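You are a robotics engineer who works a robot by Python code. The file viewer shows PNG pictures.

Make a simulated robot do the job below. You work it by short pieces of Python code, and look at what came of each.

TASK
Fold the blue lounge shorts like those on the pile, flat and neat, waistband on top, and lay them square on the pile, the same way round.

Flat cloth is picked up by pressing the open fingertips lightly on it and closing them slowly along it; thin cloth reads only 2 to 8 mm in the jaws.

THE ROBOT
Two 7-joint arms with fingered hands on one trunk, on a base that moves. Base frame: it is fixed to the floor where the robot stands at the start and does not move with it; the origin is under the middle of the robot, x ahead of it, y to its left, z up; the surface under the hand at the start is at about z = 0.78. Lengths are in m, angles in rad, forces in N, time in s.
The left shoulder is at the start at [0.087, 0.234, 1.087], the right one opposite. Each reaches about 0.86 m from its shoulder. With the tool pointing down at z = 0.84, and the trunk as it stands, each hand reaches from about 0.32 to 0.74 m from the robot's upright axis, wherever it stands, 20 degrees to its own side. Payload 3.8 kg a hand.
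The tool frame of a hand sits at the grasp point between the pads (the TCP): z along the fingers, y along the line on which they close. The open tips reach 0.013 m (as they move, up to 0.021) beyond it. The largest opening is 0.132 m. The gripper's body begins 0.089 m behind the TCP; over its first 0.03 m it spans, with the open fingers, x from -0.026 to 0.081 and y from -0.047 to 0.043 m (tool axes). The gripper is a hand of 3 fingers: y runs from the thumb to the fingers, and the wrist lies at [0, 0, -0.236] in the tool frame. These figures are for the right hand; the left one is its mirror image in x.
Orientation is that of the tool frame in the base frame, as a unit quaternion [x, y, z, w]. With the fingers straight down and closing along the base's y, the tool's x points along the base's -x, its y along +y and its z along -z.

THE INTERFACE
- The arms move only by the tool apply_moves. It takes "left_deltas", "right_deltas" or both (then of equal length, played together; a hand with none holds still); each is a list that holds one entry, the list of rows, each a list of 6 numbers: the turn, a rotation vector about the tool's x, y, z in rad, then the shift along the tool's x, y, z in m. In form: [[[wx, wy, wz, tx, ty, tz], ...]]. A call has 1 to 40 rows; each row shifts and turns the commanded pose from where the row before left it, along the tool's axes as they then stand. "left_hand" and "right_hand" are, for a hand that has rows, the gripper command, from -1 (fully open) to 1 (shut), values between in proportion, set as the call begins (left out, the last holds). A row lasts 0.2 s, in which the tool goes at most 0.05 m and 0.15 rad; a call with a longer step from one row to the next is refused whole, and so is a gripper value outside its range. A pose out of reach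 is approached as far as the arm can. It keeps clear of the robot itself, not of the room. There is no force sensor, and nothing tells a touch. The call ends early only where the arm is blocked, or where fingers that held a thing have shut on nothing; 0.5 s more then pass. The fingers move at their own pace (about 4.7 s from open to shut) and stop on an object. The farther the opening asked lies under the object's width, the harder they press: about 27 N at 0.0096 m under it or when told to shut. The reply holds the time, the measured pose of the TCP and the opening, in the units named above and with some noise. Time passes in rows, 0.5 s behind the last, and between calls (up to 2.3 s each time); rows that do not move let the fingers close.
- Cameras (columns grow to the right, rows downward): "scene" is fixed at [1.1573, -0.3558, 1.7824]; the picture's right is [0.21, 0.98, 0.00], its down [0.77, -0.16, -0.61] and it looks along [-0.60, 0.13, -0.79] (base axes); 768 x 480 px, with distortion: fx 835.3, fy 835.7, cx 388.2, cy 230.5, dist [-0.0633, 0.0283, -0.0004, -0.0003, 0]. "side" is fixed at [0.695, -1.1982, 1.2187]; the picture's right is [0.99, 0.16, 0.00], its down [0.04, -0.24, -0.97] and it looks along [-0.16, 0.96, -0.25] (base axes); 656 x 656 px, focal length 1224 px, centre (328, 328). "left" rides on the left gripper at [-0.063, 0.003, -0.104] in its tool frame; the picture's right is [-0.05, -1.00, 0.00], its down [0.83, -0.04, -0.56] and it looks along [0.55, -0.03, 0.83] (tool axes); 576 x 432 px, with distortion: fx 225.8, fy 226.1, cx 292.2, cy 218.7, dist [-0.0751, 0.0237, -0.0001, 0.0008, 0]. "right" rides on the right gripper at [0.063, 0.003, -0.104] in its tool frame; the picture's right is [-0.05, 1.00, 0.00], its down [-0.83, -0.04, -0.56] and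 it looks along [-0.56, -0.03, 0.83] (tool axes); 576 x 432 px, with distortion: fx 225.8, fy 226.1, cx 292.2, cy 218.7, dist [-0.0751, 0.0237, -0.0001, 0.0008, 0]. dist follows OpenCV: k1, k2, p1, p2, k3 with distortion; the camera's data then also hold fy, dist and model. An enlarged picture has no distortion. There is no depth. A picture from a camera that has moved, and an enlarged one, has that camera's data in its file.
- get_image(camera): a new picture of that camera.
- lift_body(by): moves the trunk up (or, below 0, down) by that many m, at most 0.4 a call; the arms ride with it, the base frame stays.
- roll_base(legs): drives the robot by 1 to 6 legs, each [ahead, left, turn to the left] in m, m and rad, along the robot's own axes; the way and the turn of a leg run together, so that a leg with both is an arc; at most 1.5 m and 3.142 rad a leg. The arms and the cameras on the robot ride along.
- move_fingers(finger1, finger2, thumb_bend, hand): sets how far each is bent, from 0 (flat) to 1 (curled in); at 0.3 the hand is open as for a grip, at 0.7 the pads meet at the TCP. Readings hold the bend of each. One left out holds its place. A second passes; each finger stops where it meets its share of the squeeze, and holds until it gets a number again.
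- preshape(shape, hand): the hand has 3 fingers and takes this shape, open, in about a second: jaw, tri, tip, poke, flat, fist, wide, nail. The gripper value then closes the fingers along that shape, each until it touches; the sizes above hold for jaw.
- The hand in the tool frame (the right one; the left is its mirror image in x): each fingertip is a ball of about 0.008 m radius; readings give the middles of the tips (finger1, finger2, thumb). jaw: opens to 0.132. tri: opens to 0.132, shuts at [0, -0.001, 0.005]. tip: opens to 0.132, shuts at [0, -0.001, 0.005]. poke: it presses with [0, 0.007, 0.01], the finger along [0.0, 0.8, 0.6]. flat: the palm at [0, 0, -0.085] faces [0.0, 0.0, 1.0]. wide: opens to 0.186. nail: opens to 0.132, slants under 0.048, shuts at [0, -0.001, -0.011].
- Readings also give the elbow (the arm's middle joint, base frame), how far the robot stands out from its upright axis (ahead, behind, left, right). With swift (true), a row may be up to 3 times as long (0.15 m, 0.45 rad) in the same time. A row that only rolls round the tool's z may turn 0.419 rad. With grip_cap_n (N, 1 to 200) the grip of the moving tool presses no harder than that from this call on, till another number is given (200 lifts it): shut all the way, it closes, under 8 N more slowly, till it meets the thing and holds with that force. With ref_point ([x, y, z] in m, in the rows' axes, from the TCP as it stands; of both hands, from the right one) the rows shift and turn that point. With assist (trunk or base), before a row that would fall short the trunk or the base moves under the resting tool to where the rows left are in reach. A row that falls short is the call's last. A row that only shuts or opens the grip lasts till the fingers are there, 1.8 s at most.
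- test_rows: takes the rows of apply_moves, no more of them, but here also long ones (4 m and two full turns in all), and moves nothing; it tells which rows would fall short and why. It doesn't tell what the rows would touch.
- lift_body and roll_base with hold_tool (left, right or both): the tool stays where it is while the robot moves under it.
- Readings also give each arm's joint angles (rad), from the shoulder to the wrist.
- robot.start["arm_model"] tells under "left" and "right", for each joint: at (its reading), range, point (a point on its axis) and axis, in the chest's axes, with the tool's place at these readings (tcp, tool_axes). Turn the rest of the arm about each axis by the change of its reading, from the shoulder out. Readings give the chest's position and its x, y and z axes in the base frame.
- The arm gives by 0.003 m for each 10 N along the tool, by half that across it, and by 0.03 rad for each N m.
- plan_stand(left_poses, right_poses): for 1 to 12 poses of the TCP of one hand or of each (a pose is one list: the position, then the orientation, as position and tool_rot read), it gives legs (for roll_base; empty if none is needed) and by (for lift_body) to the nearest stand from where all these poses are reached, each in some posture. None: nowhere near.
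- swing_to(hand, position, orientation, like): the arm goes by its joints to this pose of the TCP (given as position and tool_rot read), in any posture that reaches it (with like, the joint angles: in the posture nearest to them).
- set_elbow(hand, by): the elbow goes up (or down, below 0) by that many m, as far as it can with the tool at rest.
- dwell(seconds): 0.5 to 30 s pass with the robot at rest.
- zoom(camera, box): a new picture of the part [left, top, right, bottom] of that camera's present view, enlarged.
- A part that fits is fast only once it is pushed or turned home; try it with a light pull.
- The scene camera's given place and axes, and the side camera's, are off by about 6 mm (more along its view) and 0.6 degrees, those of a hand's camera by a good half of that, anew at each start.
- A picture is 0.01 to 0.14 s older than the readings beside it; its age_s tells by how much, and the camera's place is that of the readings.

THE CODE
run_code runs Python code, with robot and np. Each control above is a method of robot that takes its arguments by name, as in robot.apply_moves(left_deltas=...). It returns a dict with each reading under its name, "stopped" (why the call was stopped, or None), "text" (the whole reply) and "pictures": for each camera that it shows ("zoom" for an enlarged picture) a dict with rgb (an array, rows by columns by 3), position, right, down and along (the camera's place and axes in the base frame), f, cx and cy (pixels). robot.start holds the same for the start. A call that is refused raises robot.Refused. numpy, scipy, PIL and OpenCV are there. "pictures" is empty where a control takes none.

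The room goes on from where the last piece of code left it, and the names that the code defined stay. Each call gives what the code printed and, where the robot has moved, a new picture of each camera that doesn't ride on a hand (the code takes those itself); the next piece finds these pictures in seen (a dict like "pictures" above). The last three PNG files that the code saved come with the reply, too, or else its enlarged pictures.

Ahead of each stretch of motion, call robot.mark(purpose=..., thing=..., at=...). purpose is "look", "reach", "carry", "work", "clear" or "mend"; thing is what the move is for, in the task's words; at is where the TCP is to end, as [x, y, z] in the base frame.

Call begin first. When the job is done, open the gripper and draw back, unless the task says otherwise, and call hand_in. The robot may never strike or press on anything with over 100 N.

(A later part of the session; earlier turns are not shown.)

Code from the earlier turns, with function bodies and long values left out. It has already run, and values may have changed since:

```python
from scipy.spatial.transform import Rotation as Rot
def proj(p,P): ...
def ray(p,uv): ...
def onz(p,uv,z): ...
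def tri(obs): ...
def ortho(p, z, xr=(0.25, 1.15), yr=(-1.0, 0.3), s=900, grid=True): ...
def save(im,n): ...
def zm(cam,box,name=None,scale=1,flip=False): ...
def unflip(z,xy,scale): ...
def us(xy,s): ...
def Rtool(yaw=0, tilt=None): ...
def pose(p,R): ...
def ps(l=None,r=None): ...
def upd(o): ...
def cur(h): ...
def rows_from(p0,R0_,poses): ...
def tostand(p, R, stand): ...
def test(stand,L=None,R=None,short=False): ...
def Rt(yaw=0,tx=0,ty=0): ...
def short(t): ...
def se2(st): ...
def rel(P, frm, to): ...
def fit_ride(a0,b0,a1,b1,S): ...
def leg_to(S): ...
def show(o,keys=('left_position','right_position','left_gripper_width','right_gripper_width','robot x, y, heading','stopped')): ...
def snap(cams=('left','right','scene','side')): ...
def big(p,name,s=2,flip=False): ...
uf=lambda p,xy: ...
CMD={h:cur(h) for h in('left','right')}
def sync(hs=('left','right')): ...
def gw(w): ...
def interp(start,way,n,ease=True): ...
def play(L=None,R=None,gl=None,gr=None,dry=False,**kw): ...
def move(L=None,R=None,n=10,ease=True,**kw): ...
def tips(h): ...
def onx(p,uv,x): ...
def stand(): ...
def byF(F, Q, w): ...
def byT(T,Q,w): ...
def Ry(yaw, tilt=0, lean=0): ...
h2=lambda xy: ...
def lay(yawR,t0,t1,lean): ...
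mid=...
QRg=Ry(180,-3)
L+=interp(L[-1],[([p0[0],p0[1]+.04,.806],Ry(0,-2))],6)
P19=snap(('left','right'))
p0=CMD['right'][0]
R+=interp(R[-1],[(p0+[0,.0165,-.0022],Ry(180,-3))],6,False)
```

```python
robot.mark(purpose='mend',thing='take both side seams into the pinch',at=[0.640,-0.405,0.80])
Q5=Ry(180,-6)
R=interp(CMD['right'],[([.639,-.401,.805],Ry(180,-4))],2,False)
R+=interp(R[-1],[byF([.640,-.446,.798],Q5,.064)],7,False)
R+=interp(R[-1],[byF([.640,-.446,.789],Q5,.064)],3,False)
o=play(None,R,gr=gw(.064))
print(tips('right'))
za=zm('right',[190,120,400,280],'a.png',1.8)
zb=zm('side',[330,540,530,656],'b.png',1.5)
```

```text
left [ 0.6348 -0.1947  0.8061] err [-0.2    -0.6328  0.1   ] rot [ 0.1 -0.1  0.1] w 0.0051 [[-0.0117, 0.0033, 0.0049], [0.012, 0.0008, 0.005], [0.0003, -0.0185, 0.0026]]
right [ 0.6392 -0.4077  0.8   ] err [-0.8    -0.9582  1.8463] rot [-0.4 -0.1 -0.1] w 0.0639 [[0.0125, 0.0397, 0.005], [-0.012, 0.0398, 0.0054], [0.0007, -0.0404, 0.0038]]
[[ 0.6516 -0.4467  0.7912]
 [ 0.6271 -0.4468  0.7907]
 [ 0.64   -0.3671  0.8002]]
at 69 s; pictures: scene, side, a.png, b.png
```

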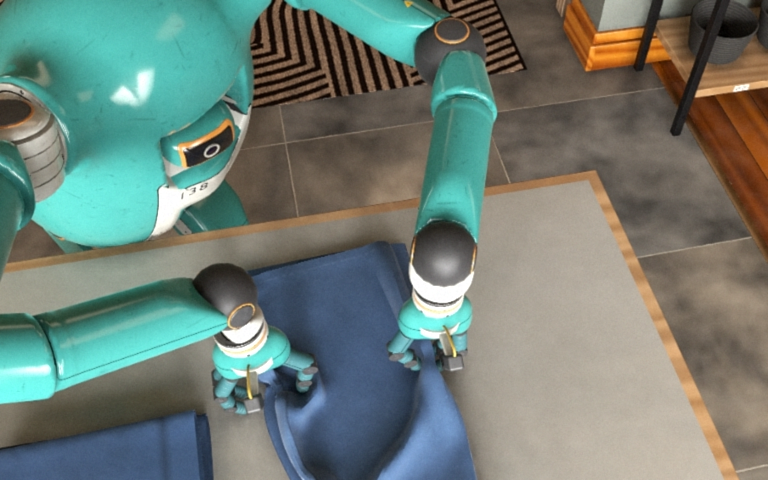

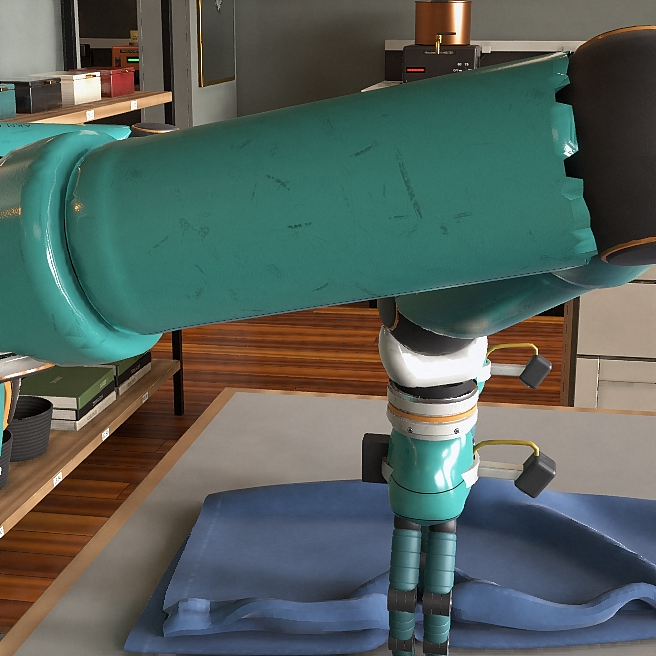

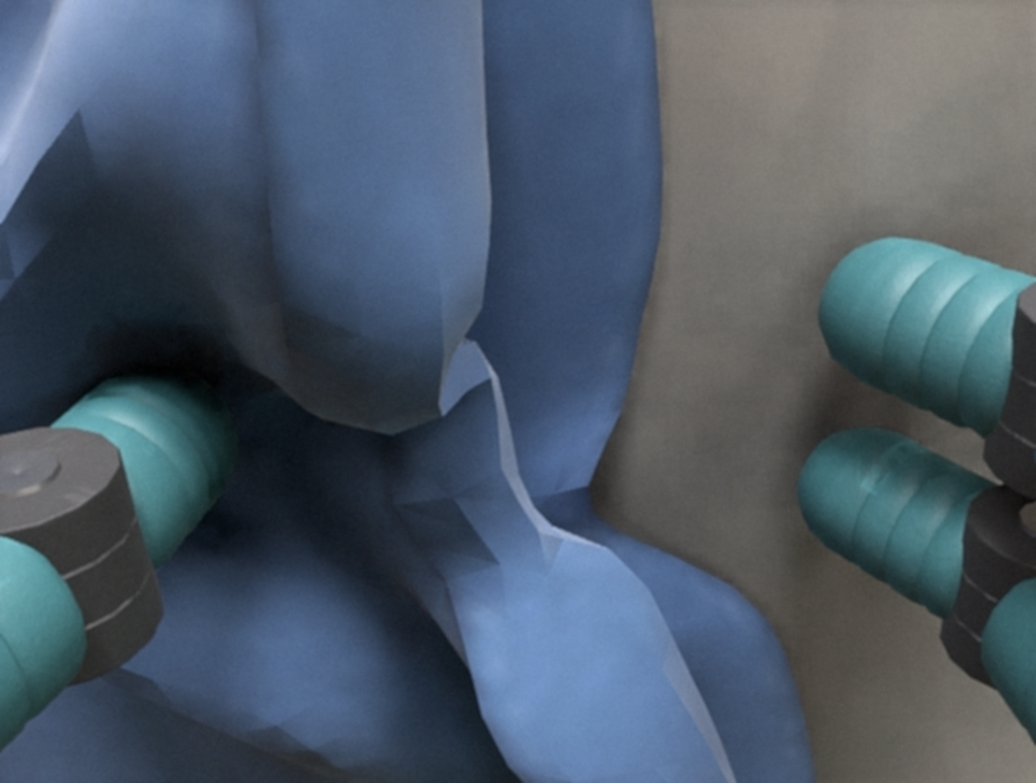

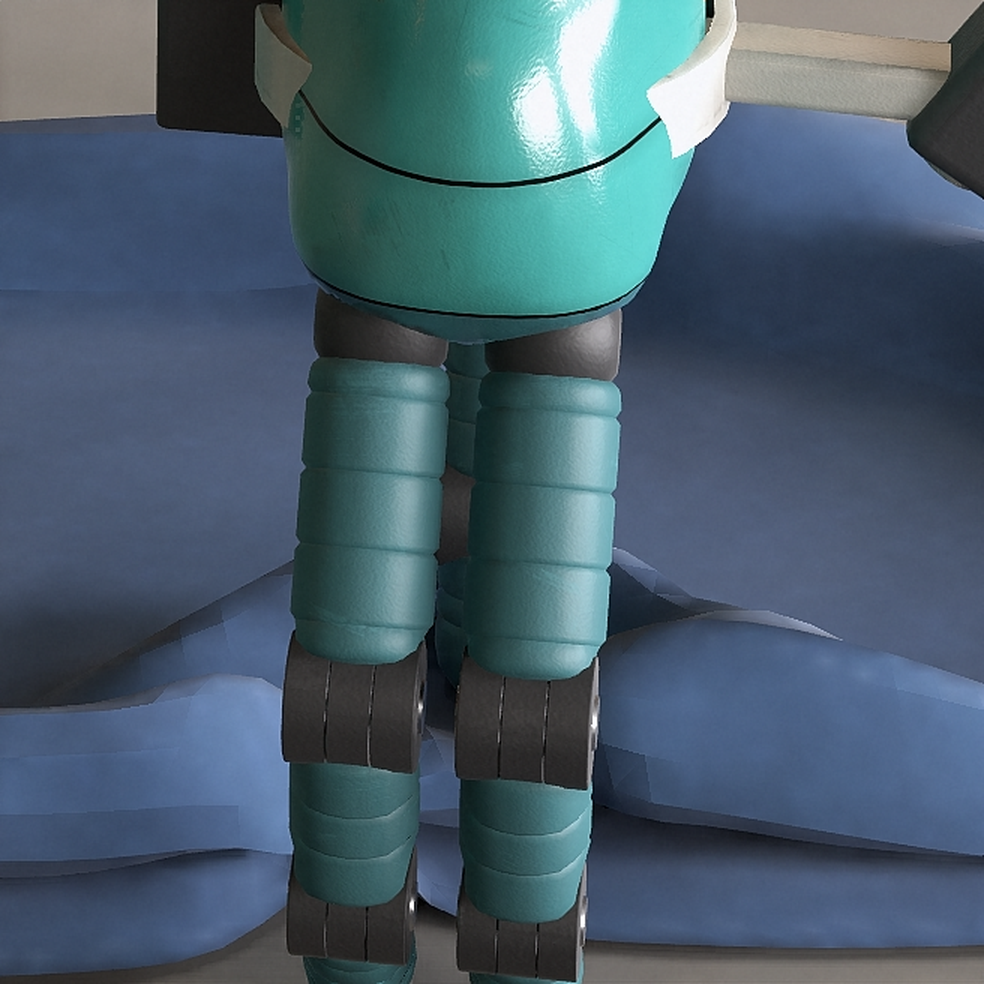

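```python
robot.mark(purpose='work',thing='pinch both side seams of the shorts',at=[0.640,-0.383,0.798])
R=[byF([.640,-.445,.7895],Ry(180,-5),.064)]
ws=np.linspace(.064,.03,7)[1:]
for i,w in enumerate(ws):
    R.append(byF([.640,-.366-(w+.017)+.002,.7897],Ry(180,-5-2.5*(i+1)/6),w))
o=play(None,R,gr=gw(.03))
print(tips('right'))
za=zm('right',[190,120,400,280],'a.png',1.8)
zb=zm('side',[330,540,530,656],'b.png',1.5)
```

```text
left [ 0.6348 -0.1947  0.8062] err [-0.2    -0.6328  0.2   ] rot [ 0.1 -0.1  0.1] w 0.0051 [[-0.0117, 0.0033, 0.0049], [0.012, 0.0008, 0.005], [0.0007, -0.0175, 0.0036]]
right [ 0.6395 -0.3898  0.7985] err [-0.5    -0.9506  0.8407] rot [-0.2 -0.1 -0.1] w 0.016 [[0.0119, 0.015, 0.0036], [-0.0121, 0.0145, 0.0038], [0.0003, -0.0132, 0.0026]]
[[ 0.6514 -0.4042  0.793 ]
 [ 0.6274 -0.4037  0.7929]
 [ 0.6398 -0.3764  0.7976]]
at 71 s; pictures: scene, side, a.png, b.png
```

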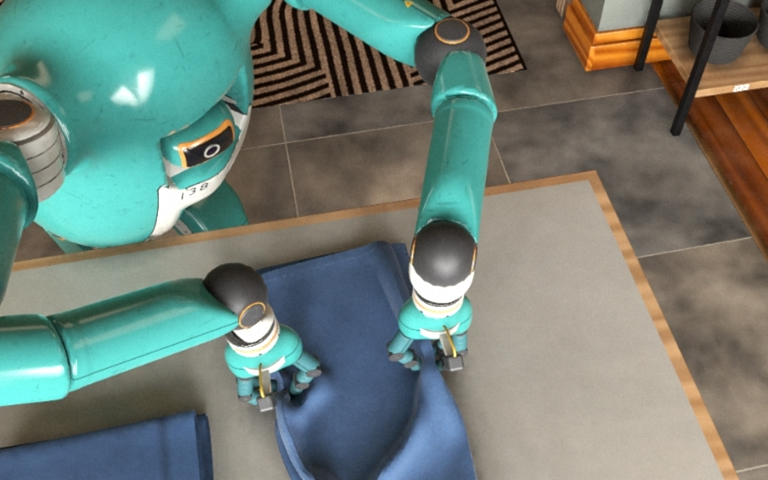

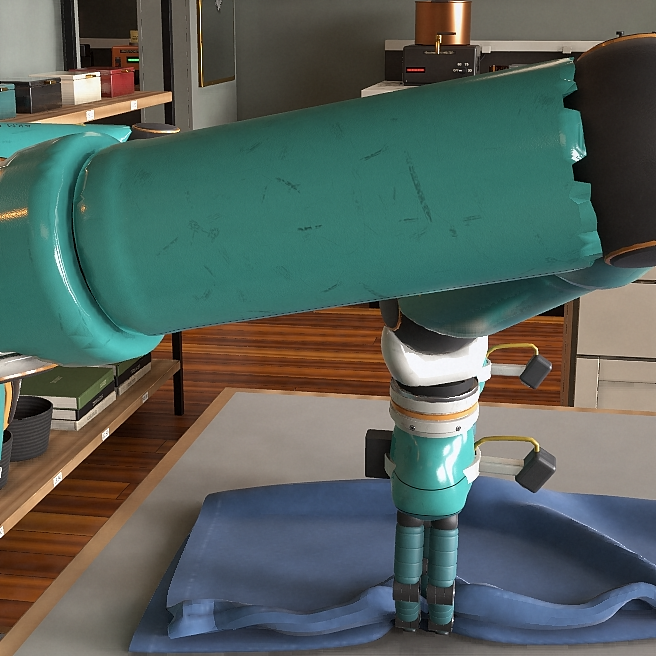

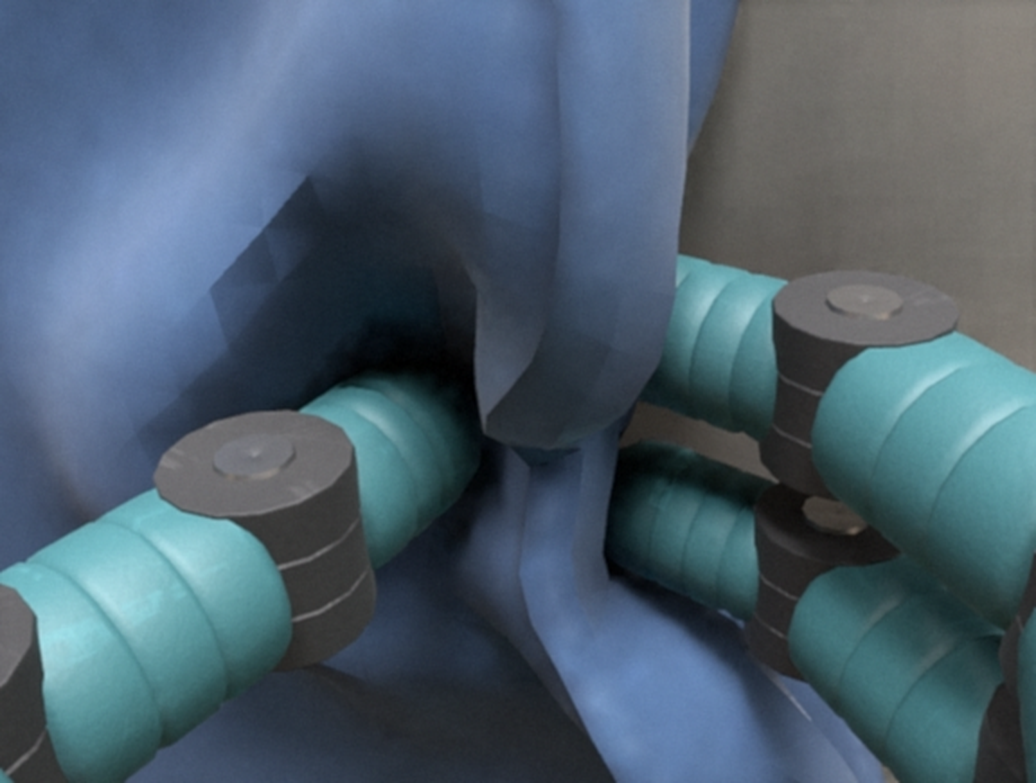

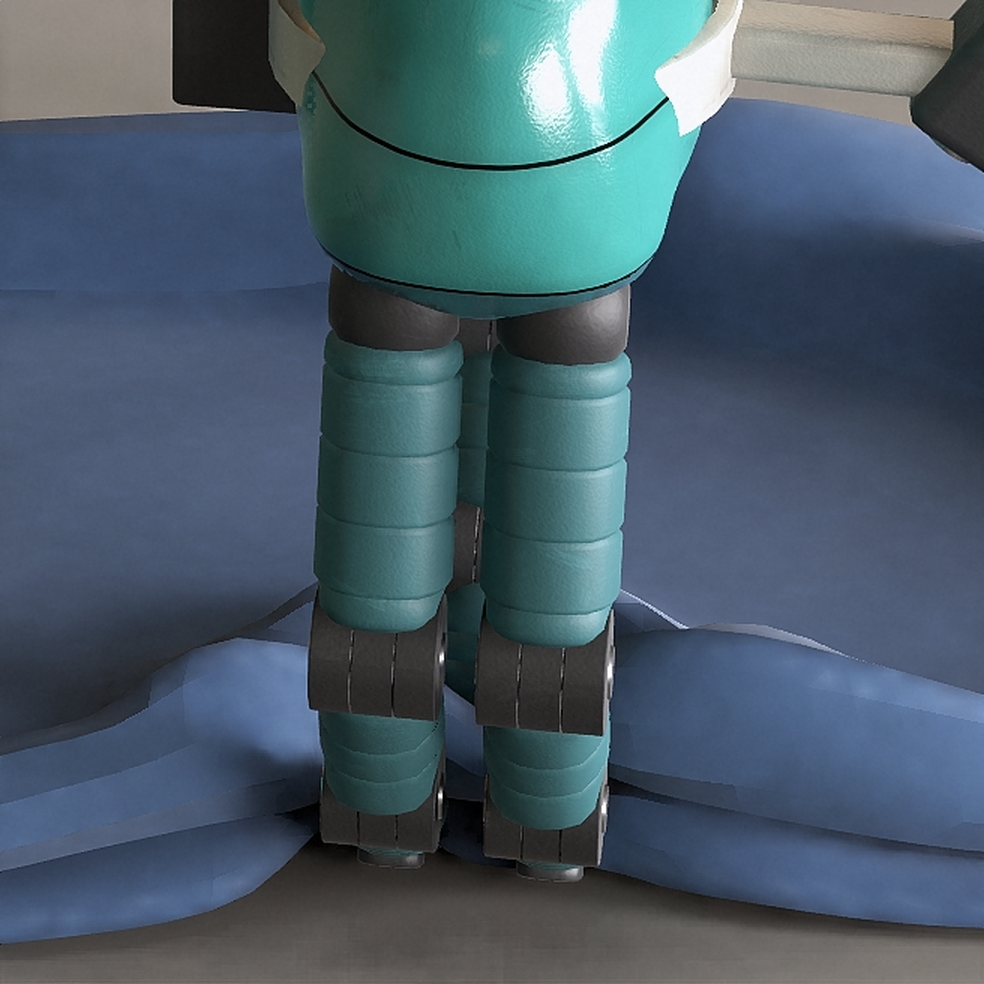

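```python
p0,Q0=CMD['right']
o=play(None,[(p0+[0,.002,-.001],Q0),(p0+[0,.003,-.001],Q0),(p0+[0,.003,0],Q0),(p0+[0,.003,.002],Q0)],gr=1)
robot.mark(purpose='carry',thing='the halved shorts, folding them across as they hang',at=[0.78,-0.77,0.835])
o=move([([.635,-.194,.85],Ry(0,-2))],[([.639,-.387,.845],Ry(180,-6))],n=6)
za=zm('right',[190,120,400,280],'a.png',1.8)
zb=zm('side',[250,480,600,656],'b.png',1.7)
```

```text
left [ 0.6348 -0.1947  0.8062] err [-0.2    -0.6328  0.2   ] rot [ 0.1 -0.1  0.1] w 0.0051 [[-0.0117, 0.0033, 0.0049], [0.012, 0.0008, 0.005], [0.0, -0.018, 0.0032]]
right [ 0.6394 -0.3863  0.8001] err [-0.6    -0.4506  0.4407] rot [-0.  -0.1 -0.1] w 0.0075 [[0.0108, 0.0083, 0.0031], [-0.0121, 0.0076, 0.0031], [-0.0008, -0.0036, 0.0002]]
left [ 0.6346 -0.195   0.8494] err [-0.4 -1.  -0.6] rot [ 0.1 -0.1  0.1] w 0.0051 [[-0.0117, 0.0033, 0.0049], [0.012, 0.0008, 0.005], [-0.0001, -0.018, 0.0035]]
right [ 0.6385 -0.3876  0.8455] err [-0.5 -0.6  0.5] rot [0.3 0.1 0. ] w 0.0051 [[0.0125, 0.0084, 0.0043], [-0.0115, 0.0083, 0.0032], [-0.0006, -0.0031, 0.0001]]
at 74 s; pictures: scene, side, a.png, b.png
```

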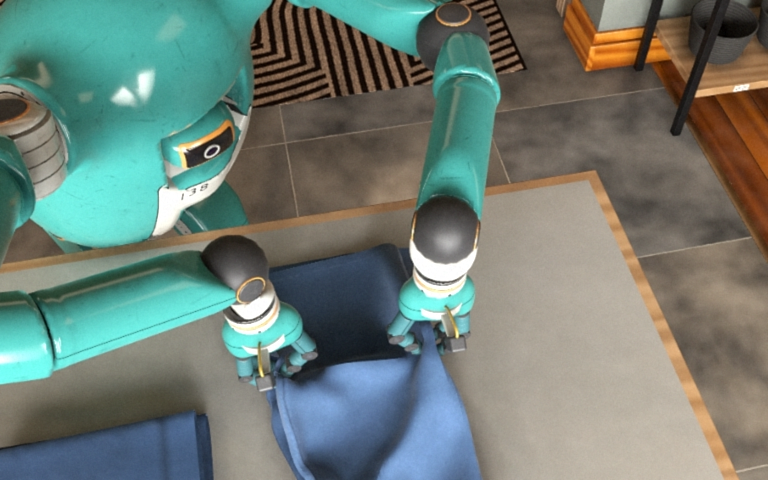

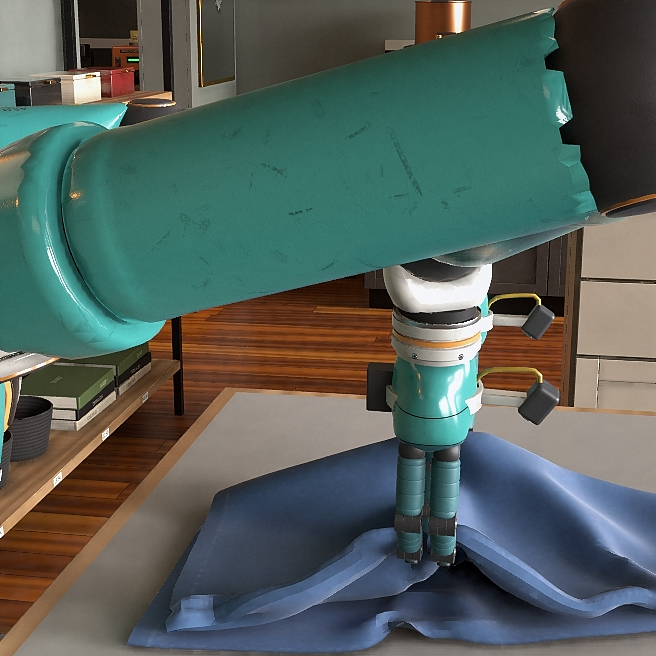

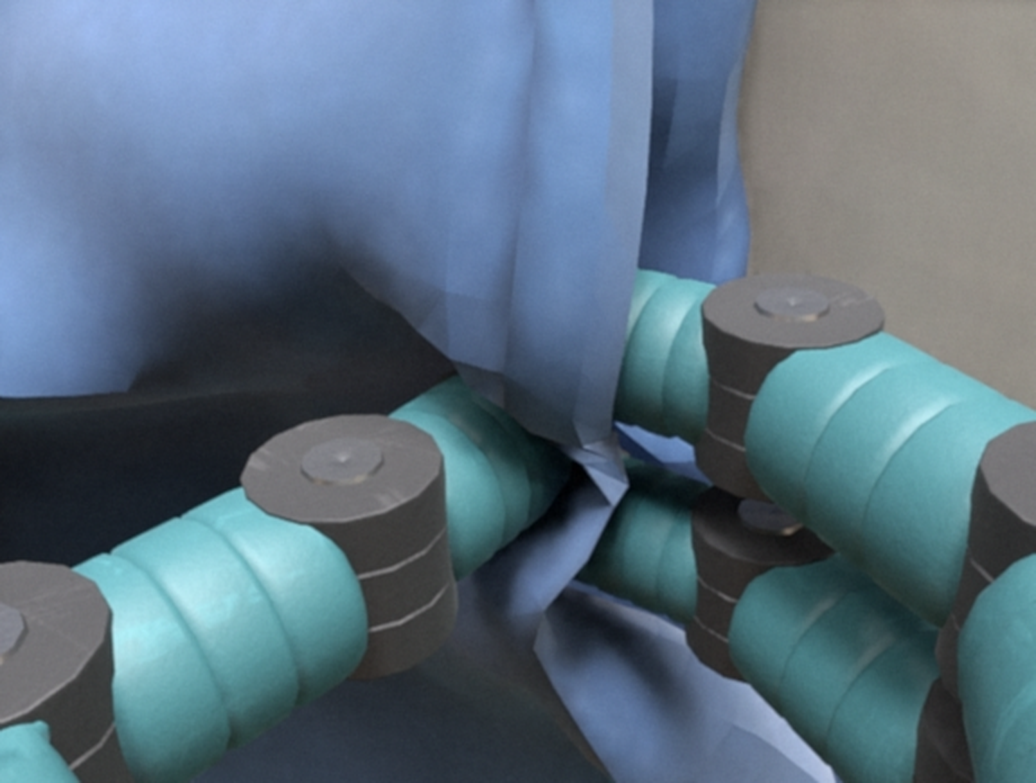

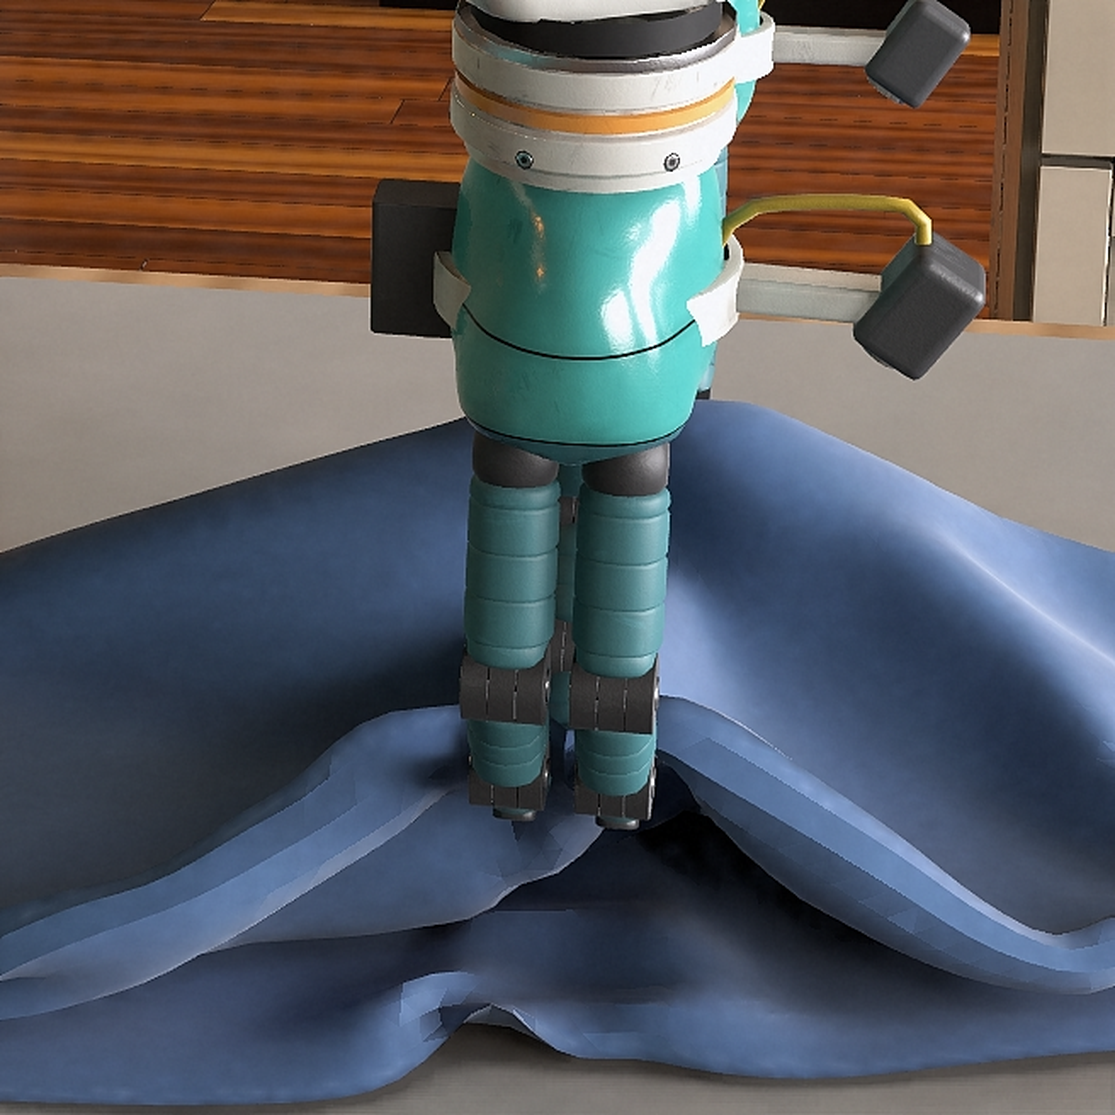

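```python
P20=snap(('left','right'))
big(P20['right'],'a.png')
save(ortho(P20['right'],0.788,xr=(0.45,0.8),yr=(-0.55,-0.25),s=2600),'b.png')
zs=zm('scene',[190,300,350,470],'c.png',1.4)
Sa=stand()
gL=[([.635,-.194,.85],Ry(0,-2))]*3
gR=[([.63,-.41,.86],Rt(135)),([.622,-.405,.798],Rt(90)),([.622,-.41,.85],Rt(90))]
gL+=[([.635,-.194,1.0],Ry(0,-2))]; gR+=[([.622,-.41,1.0],Rt(90))]
for Sp in [(0.18,-0.70,25),(0.18,-0.72,30),(0.18,-0.76,35),(0.19,-0.70,28)]:
  for t0,t1,ll,lr in [(30,10,12,10),(35,10,15,15),(25,10,15,20)]:
    Y=[(-.48,1.10,t0),(-.575,1.0,t0+(t1-t0)*.35),(-.68,.91,t0+(t1-t0)*.7),(-.775,.835,t1)]
    L=[([.688,y,z],Rt(90,t,-ll)) for y,z,t in Y]; R=[([.903,y-.01,z],Rt(180,t,-lr*(1-i*.2))) for i,(y,z,t) in enumerate(Y)]
    L=rel(L,Sp,Sa);R=rel(R,Sp,Sa)
    print(Sp,t0,t1,ll,lr,short(test(None,gL+[mid(gL[-1],L[0])]+L,gR+[mid(gR[-1],R[0])]+R))[:150])
```

```text
(0.18, -0.7, 25) 30 10 12 10 every row is in reach
(0.18, -0.7, 25) 35 10 15 15 every row is in reach
(0.18, -0.7, 25) 25 10 15 20 every row is in reach
(0.18, -0.72, 30) 30 10 12 10 every row is in reach
(0.18, -0.72, 30) 35 10 15 15 every row is in reach
(0.18, -0.72, 30) 25 10 15 20 every row is in reach
(0.18, -0.76, 35) 30 10 12 10 every row is in reach
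(0.18, -0.76, 35) 35 10 15 15 every row is in reach
(0.18, -0.76, 35) 25 10 15 20 every row is in reach
(0.19, -0.7, 28) 30 10 12 10 every row is in reach
(0.19, -0.7, 28) 35 10 15 15 every row is in reach
(0.19, -0.7, 28) 25 10 15 20 every row is in reach
at 74 s; pictures: scene, side, a.png, b.png, c.png
```

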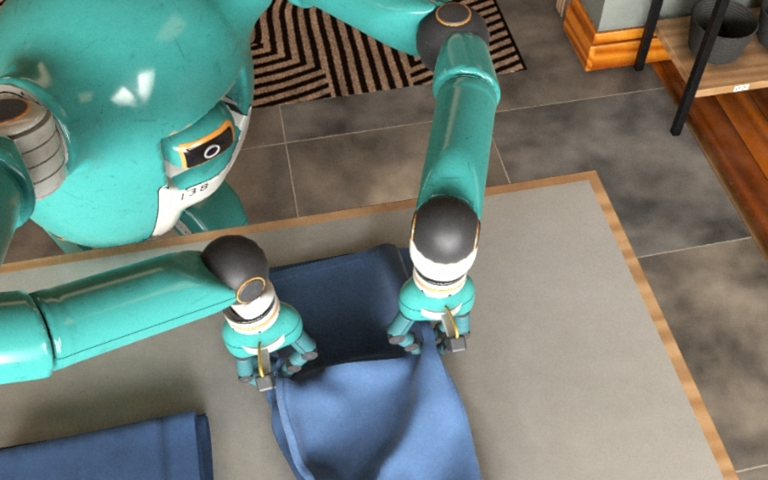

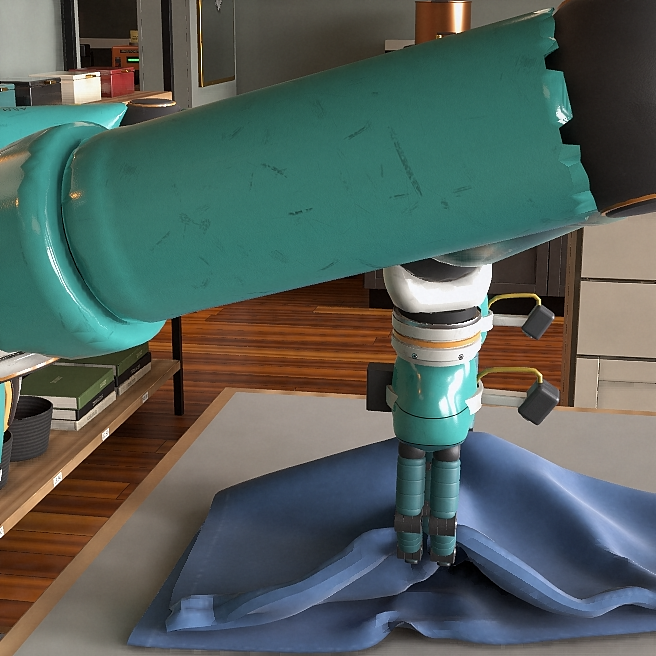

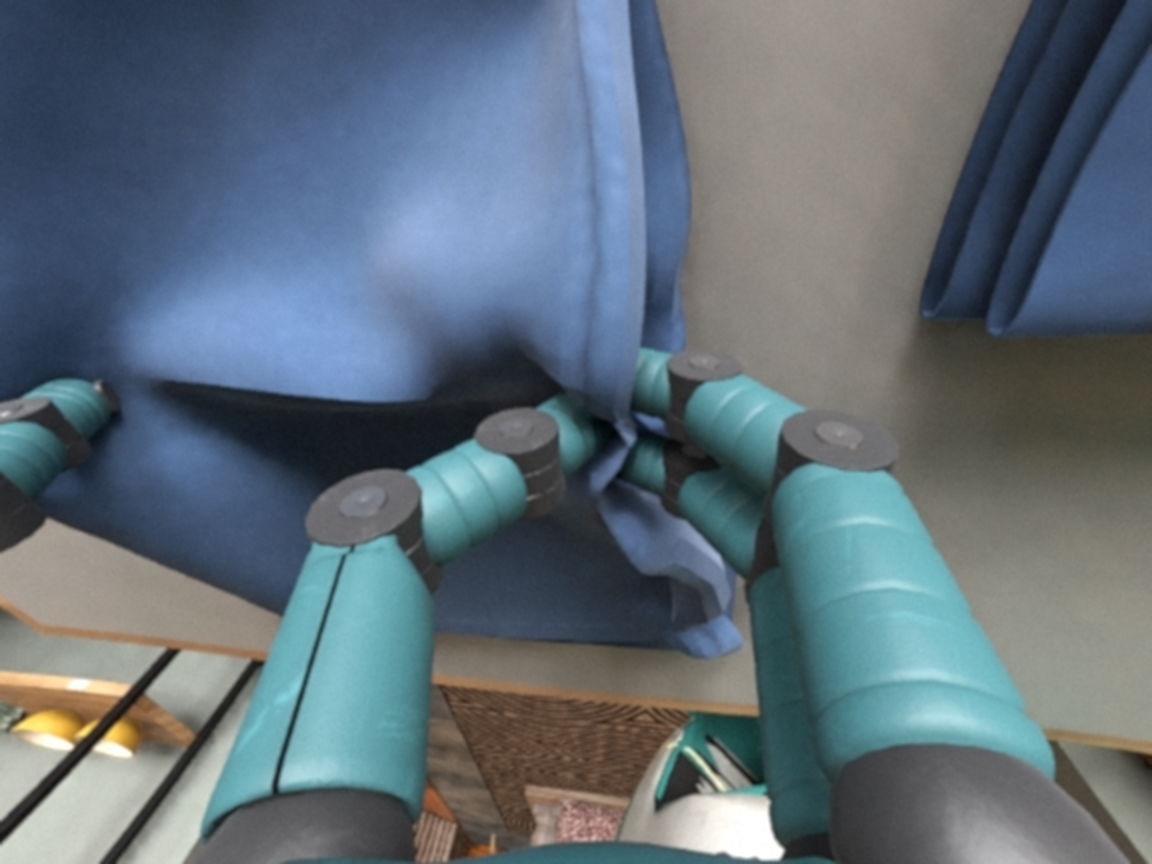

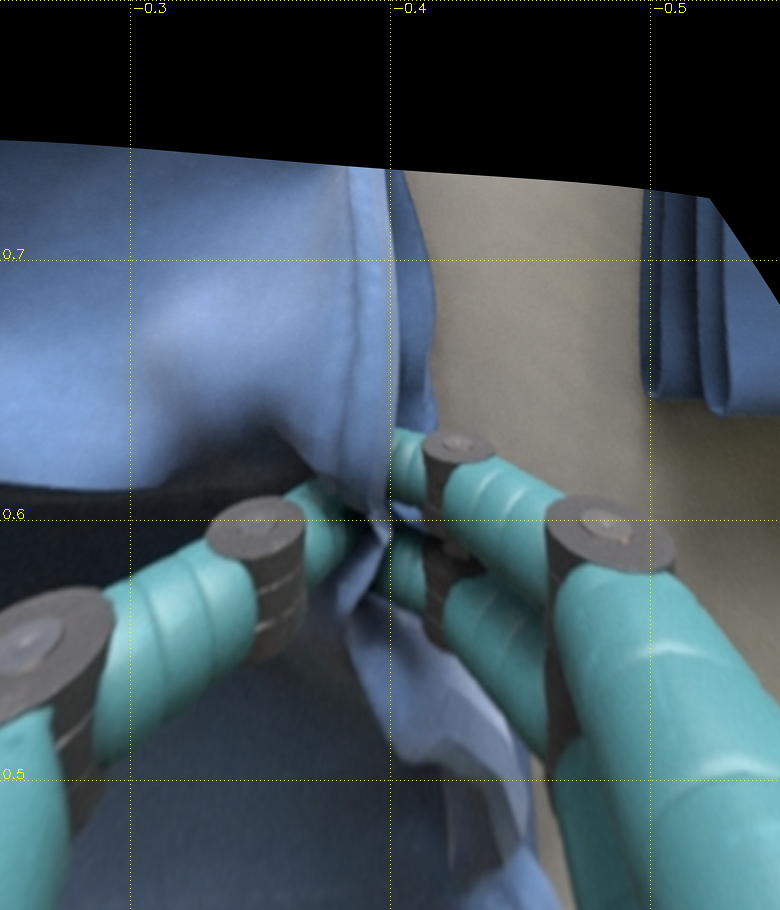

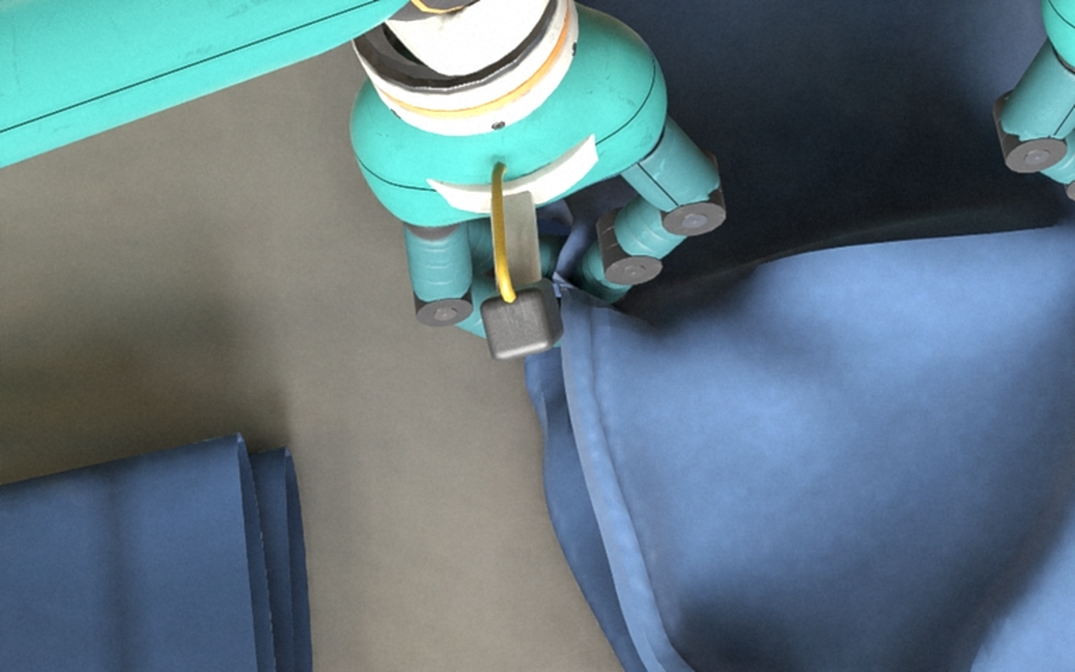

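```python
robot.mark(purpose='mend',thing='bare the lower side seam and pinch it along its length',at=[0.625,-0.402,0.80])
o=move(None,[([.639,-.366,.815],Ry(180,-6))],n=5)
R=interp(CMD['right'],[([.639,-.382,.819],Ry(180,-4))],5,False)
R+=interp(R[-1],[([.637,-.395,.86],Ry(172,-2)),([.63,-.408,.87],Ry(130)),([.625,-.408,.855],Ry(90))],15)
if play(None,R,dry=True):
    o=play(None,R,gr=gw(.052))
    print(tips('right'))
    P21=snap(('right',))
    big(P21['right'],'a.png')
    save(ortho(P21['right'],0.79,xr=(0.5,0.76),yr=(-0.52,-0.28),s=3200),'b.png')
    zb=zm('side',[250,480,600,656],'c.png',1.7)
```

```text
left [ 0.6347 -0.1951  0.849 ] err [-0.3 -1.1 -1. ] rot [ 0.1 -0.1  0.1] w 0.0051 [[-0.0117, 0.0033, 0.0049], [0.012, 0.0008, 0.005], [-0.0001, -0.018, 0.0035]]
right [ 0.6385 -0.3668  0.8148] err [-0.5 -0.8 -0.2] rot [ 0.3  0.2 -0.1] w 0.0051 [[0.0125, 0.0084, 0.0043], [-0.0115, 0.0083, 0.0032], [-0.0006, -0.0031, 0.0001]]
every row is in reach
left [ 0.6347 -0.195   0.849 ] err [-0.3 -1.  -1. ] rot [ 0.1 -0.1  0.1] w 0.0051 [[-0.0117, 0.0033, 0.0049], [0.0117, 0.0011, 0.0042], [-0.0001, -0.018, 0.0035]]
right [ 0.625  -0.4083  0.8553] err [ 0.  -0.3  0.3] rot [-0.  -0.2  0.1] w 0.0517 [[0.0128, 0.0343, 0.0056], [-0.0121, 0.0347, 0.0062], [0.0001, -0.0356, 0.004]]
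[[ 0.5907 -0.4211  0.8496]
 [ 0.5903 -0.3962  0.849 ]
 [ 0.6606 -0.4083  0.8514]]
at 80 s; pictures: scene, side, a.png, b.png, c.png
```

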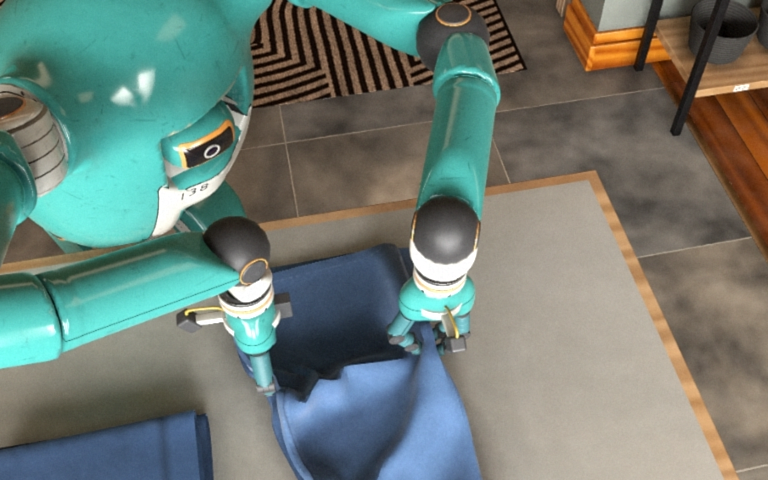

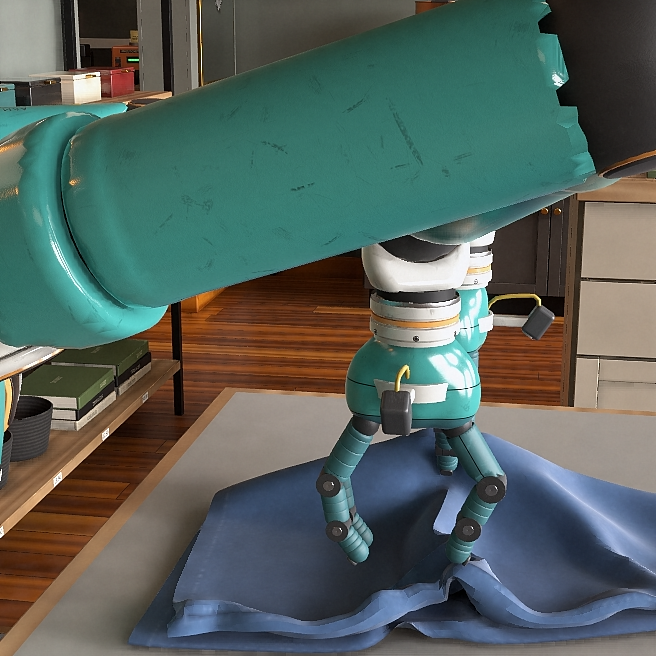

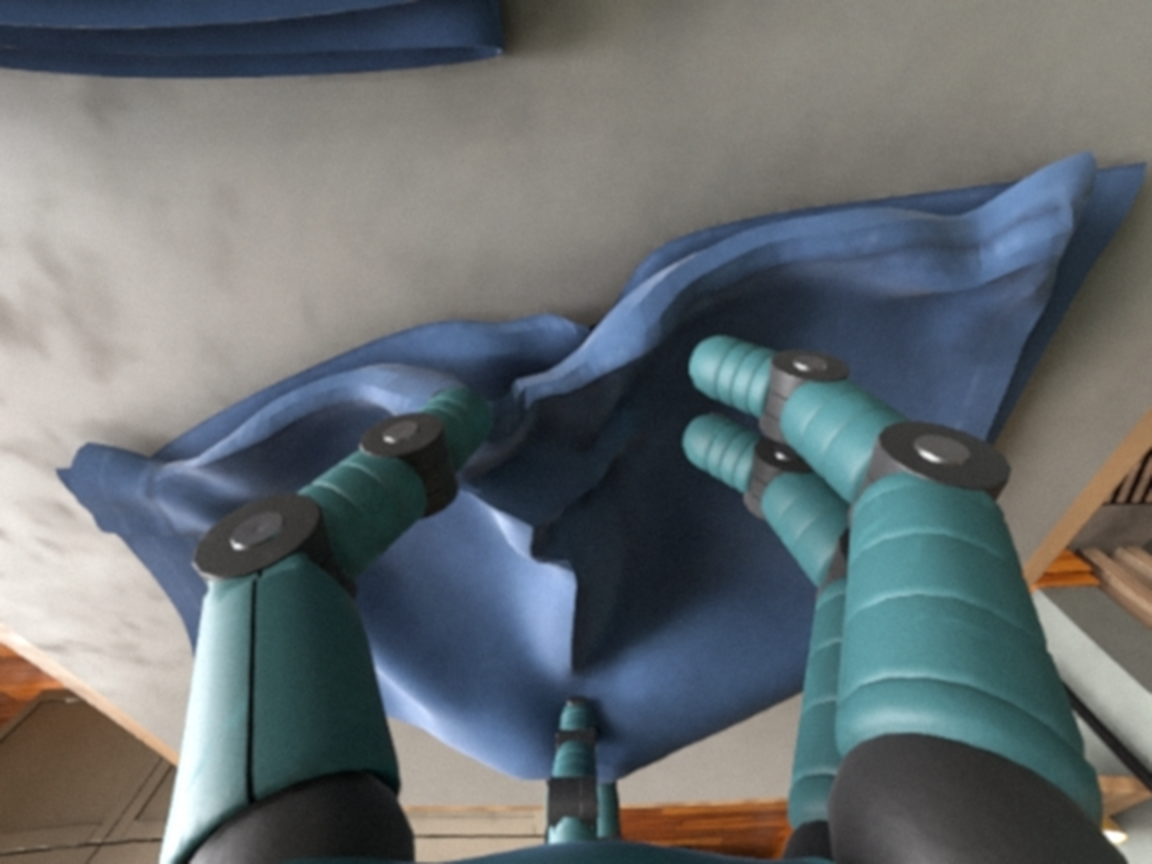

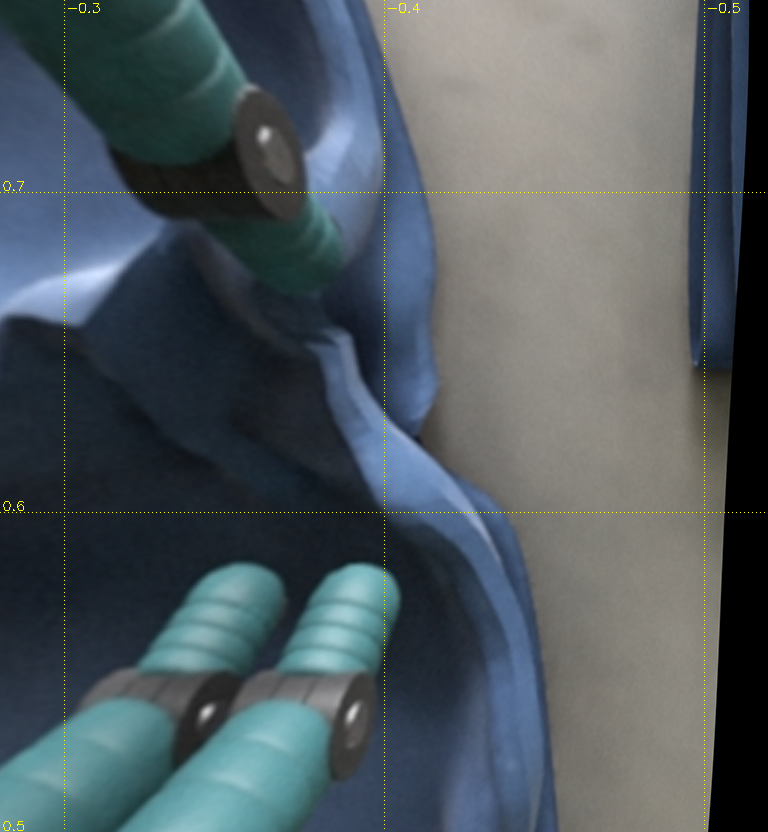

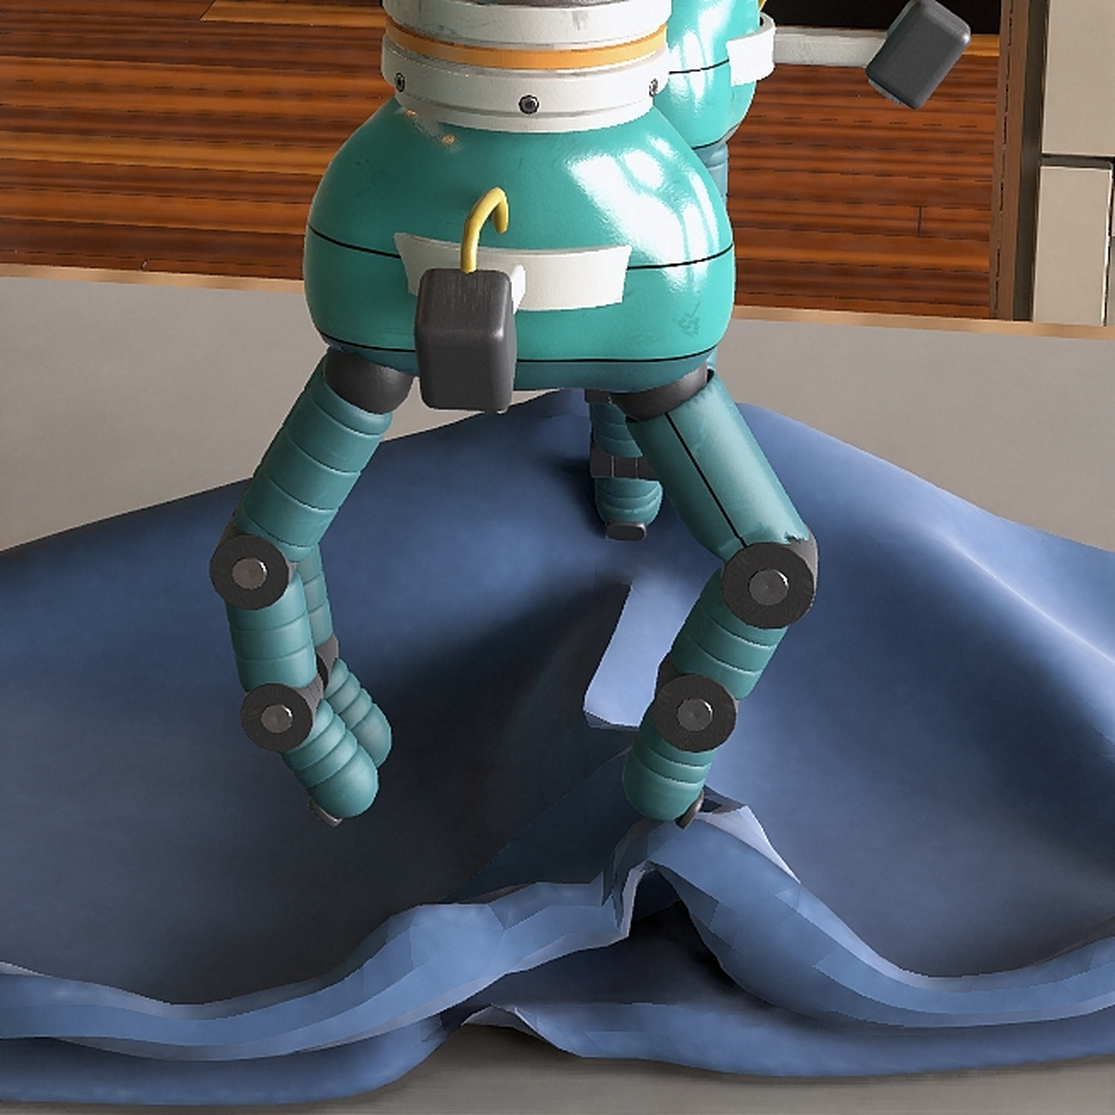

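```python
def byTF(T,F,lean):
    T=np.array(T,float);F=np.array(F,float); y=(F-T)/np.linalg.norm(F-T)
    z=np.array([0,0,-1.]); z-=y*(z@y); z/=np.linalg.norm(z); x=np.cross(y,z)
    Q=Rot.from_matrix(np.c_[x,y,z])*Rot.from_rotvec([0,np.radians(lean),0])
    return ((T+F)/2-Q.apply([0,-0.0005,0.0045]),Q)
T0=np.array([.660,-.403,.7922]);F0=np.array([.591,-.414,.7995])
a=byTF(T0,F0,-12); print(a[0],a[1].apply([0,0,1]),a[0]+a[1].apply([[.012,.034,.005],[-.012,.034,.005],[0,-.035,.004]]))
o3=np.array([0,-.016,.014])
R=interp(CMD['right'],[byTF(T0+o3,F0+o3*[1,.5,1.6],-12),byTF(T0+[0,-.002,.005],F0+[0,0,.006],-12),a],9)
if a[1].apply([0,0,1])[1]>0 and play(None,R,dry=True):
    o=play(None,R)
    print(tips('right'))
    za=zm('right',[190,120,400,280],'a.png',1.8)
    zb=zm('side',[320,540,520,656],'b.png',1.7)
```

```text
[ 0.6256 -0.4094  0.8003] [-0.1331  0.1893 -0.9729] [[ 0.5931 -0.4254  0.7965]
 [ 0.59   -0.4022  0.8014]
 [ 0.6595 -0.4032  0.7928]]
every row is in reach
left [ 0.6345 -0.1953  0.8487] err [-0.5 -1.3 -1.3] rot [0.1 0.  0.1] w 0.0051 [[-0.0117, 0.0033, 0.0049], [0.0117, 0.0011, 0.0042], [-0.0001, -0.018, 0.0035]]
right [ 0.6253 -0.4097  0.8004] err [-0.3079 -0.2698  0.1202] rot [0.1 0.  0.1] w 0.0517 [[0.0128, 0.0343, 0.0056], [-0.0121, 0.0347, 0.0062], [0.0001, -0.0356, 0.004]]
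[[ 0.5926 -0.4265  0.7958]
 [ 0.5888 -0.4023  0.8005]
 [ 0.6597 -0.4034  0.7928]]
at 82 s; pictures: scene, side, a.png, b.png
```

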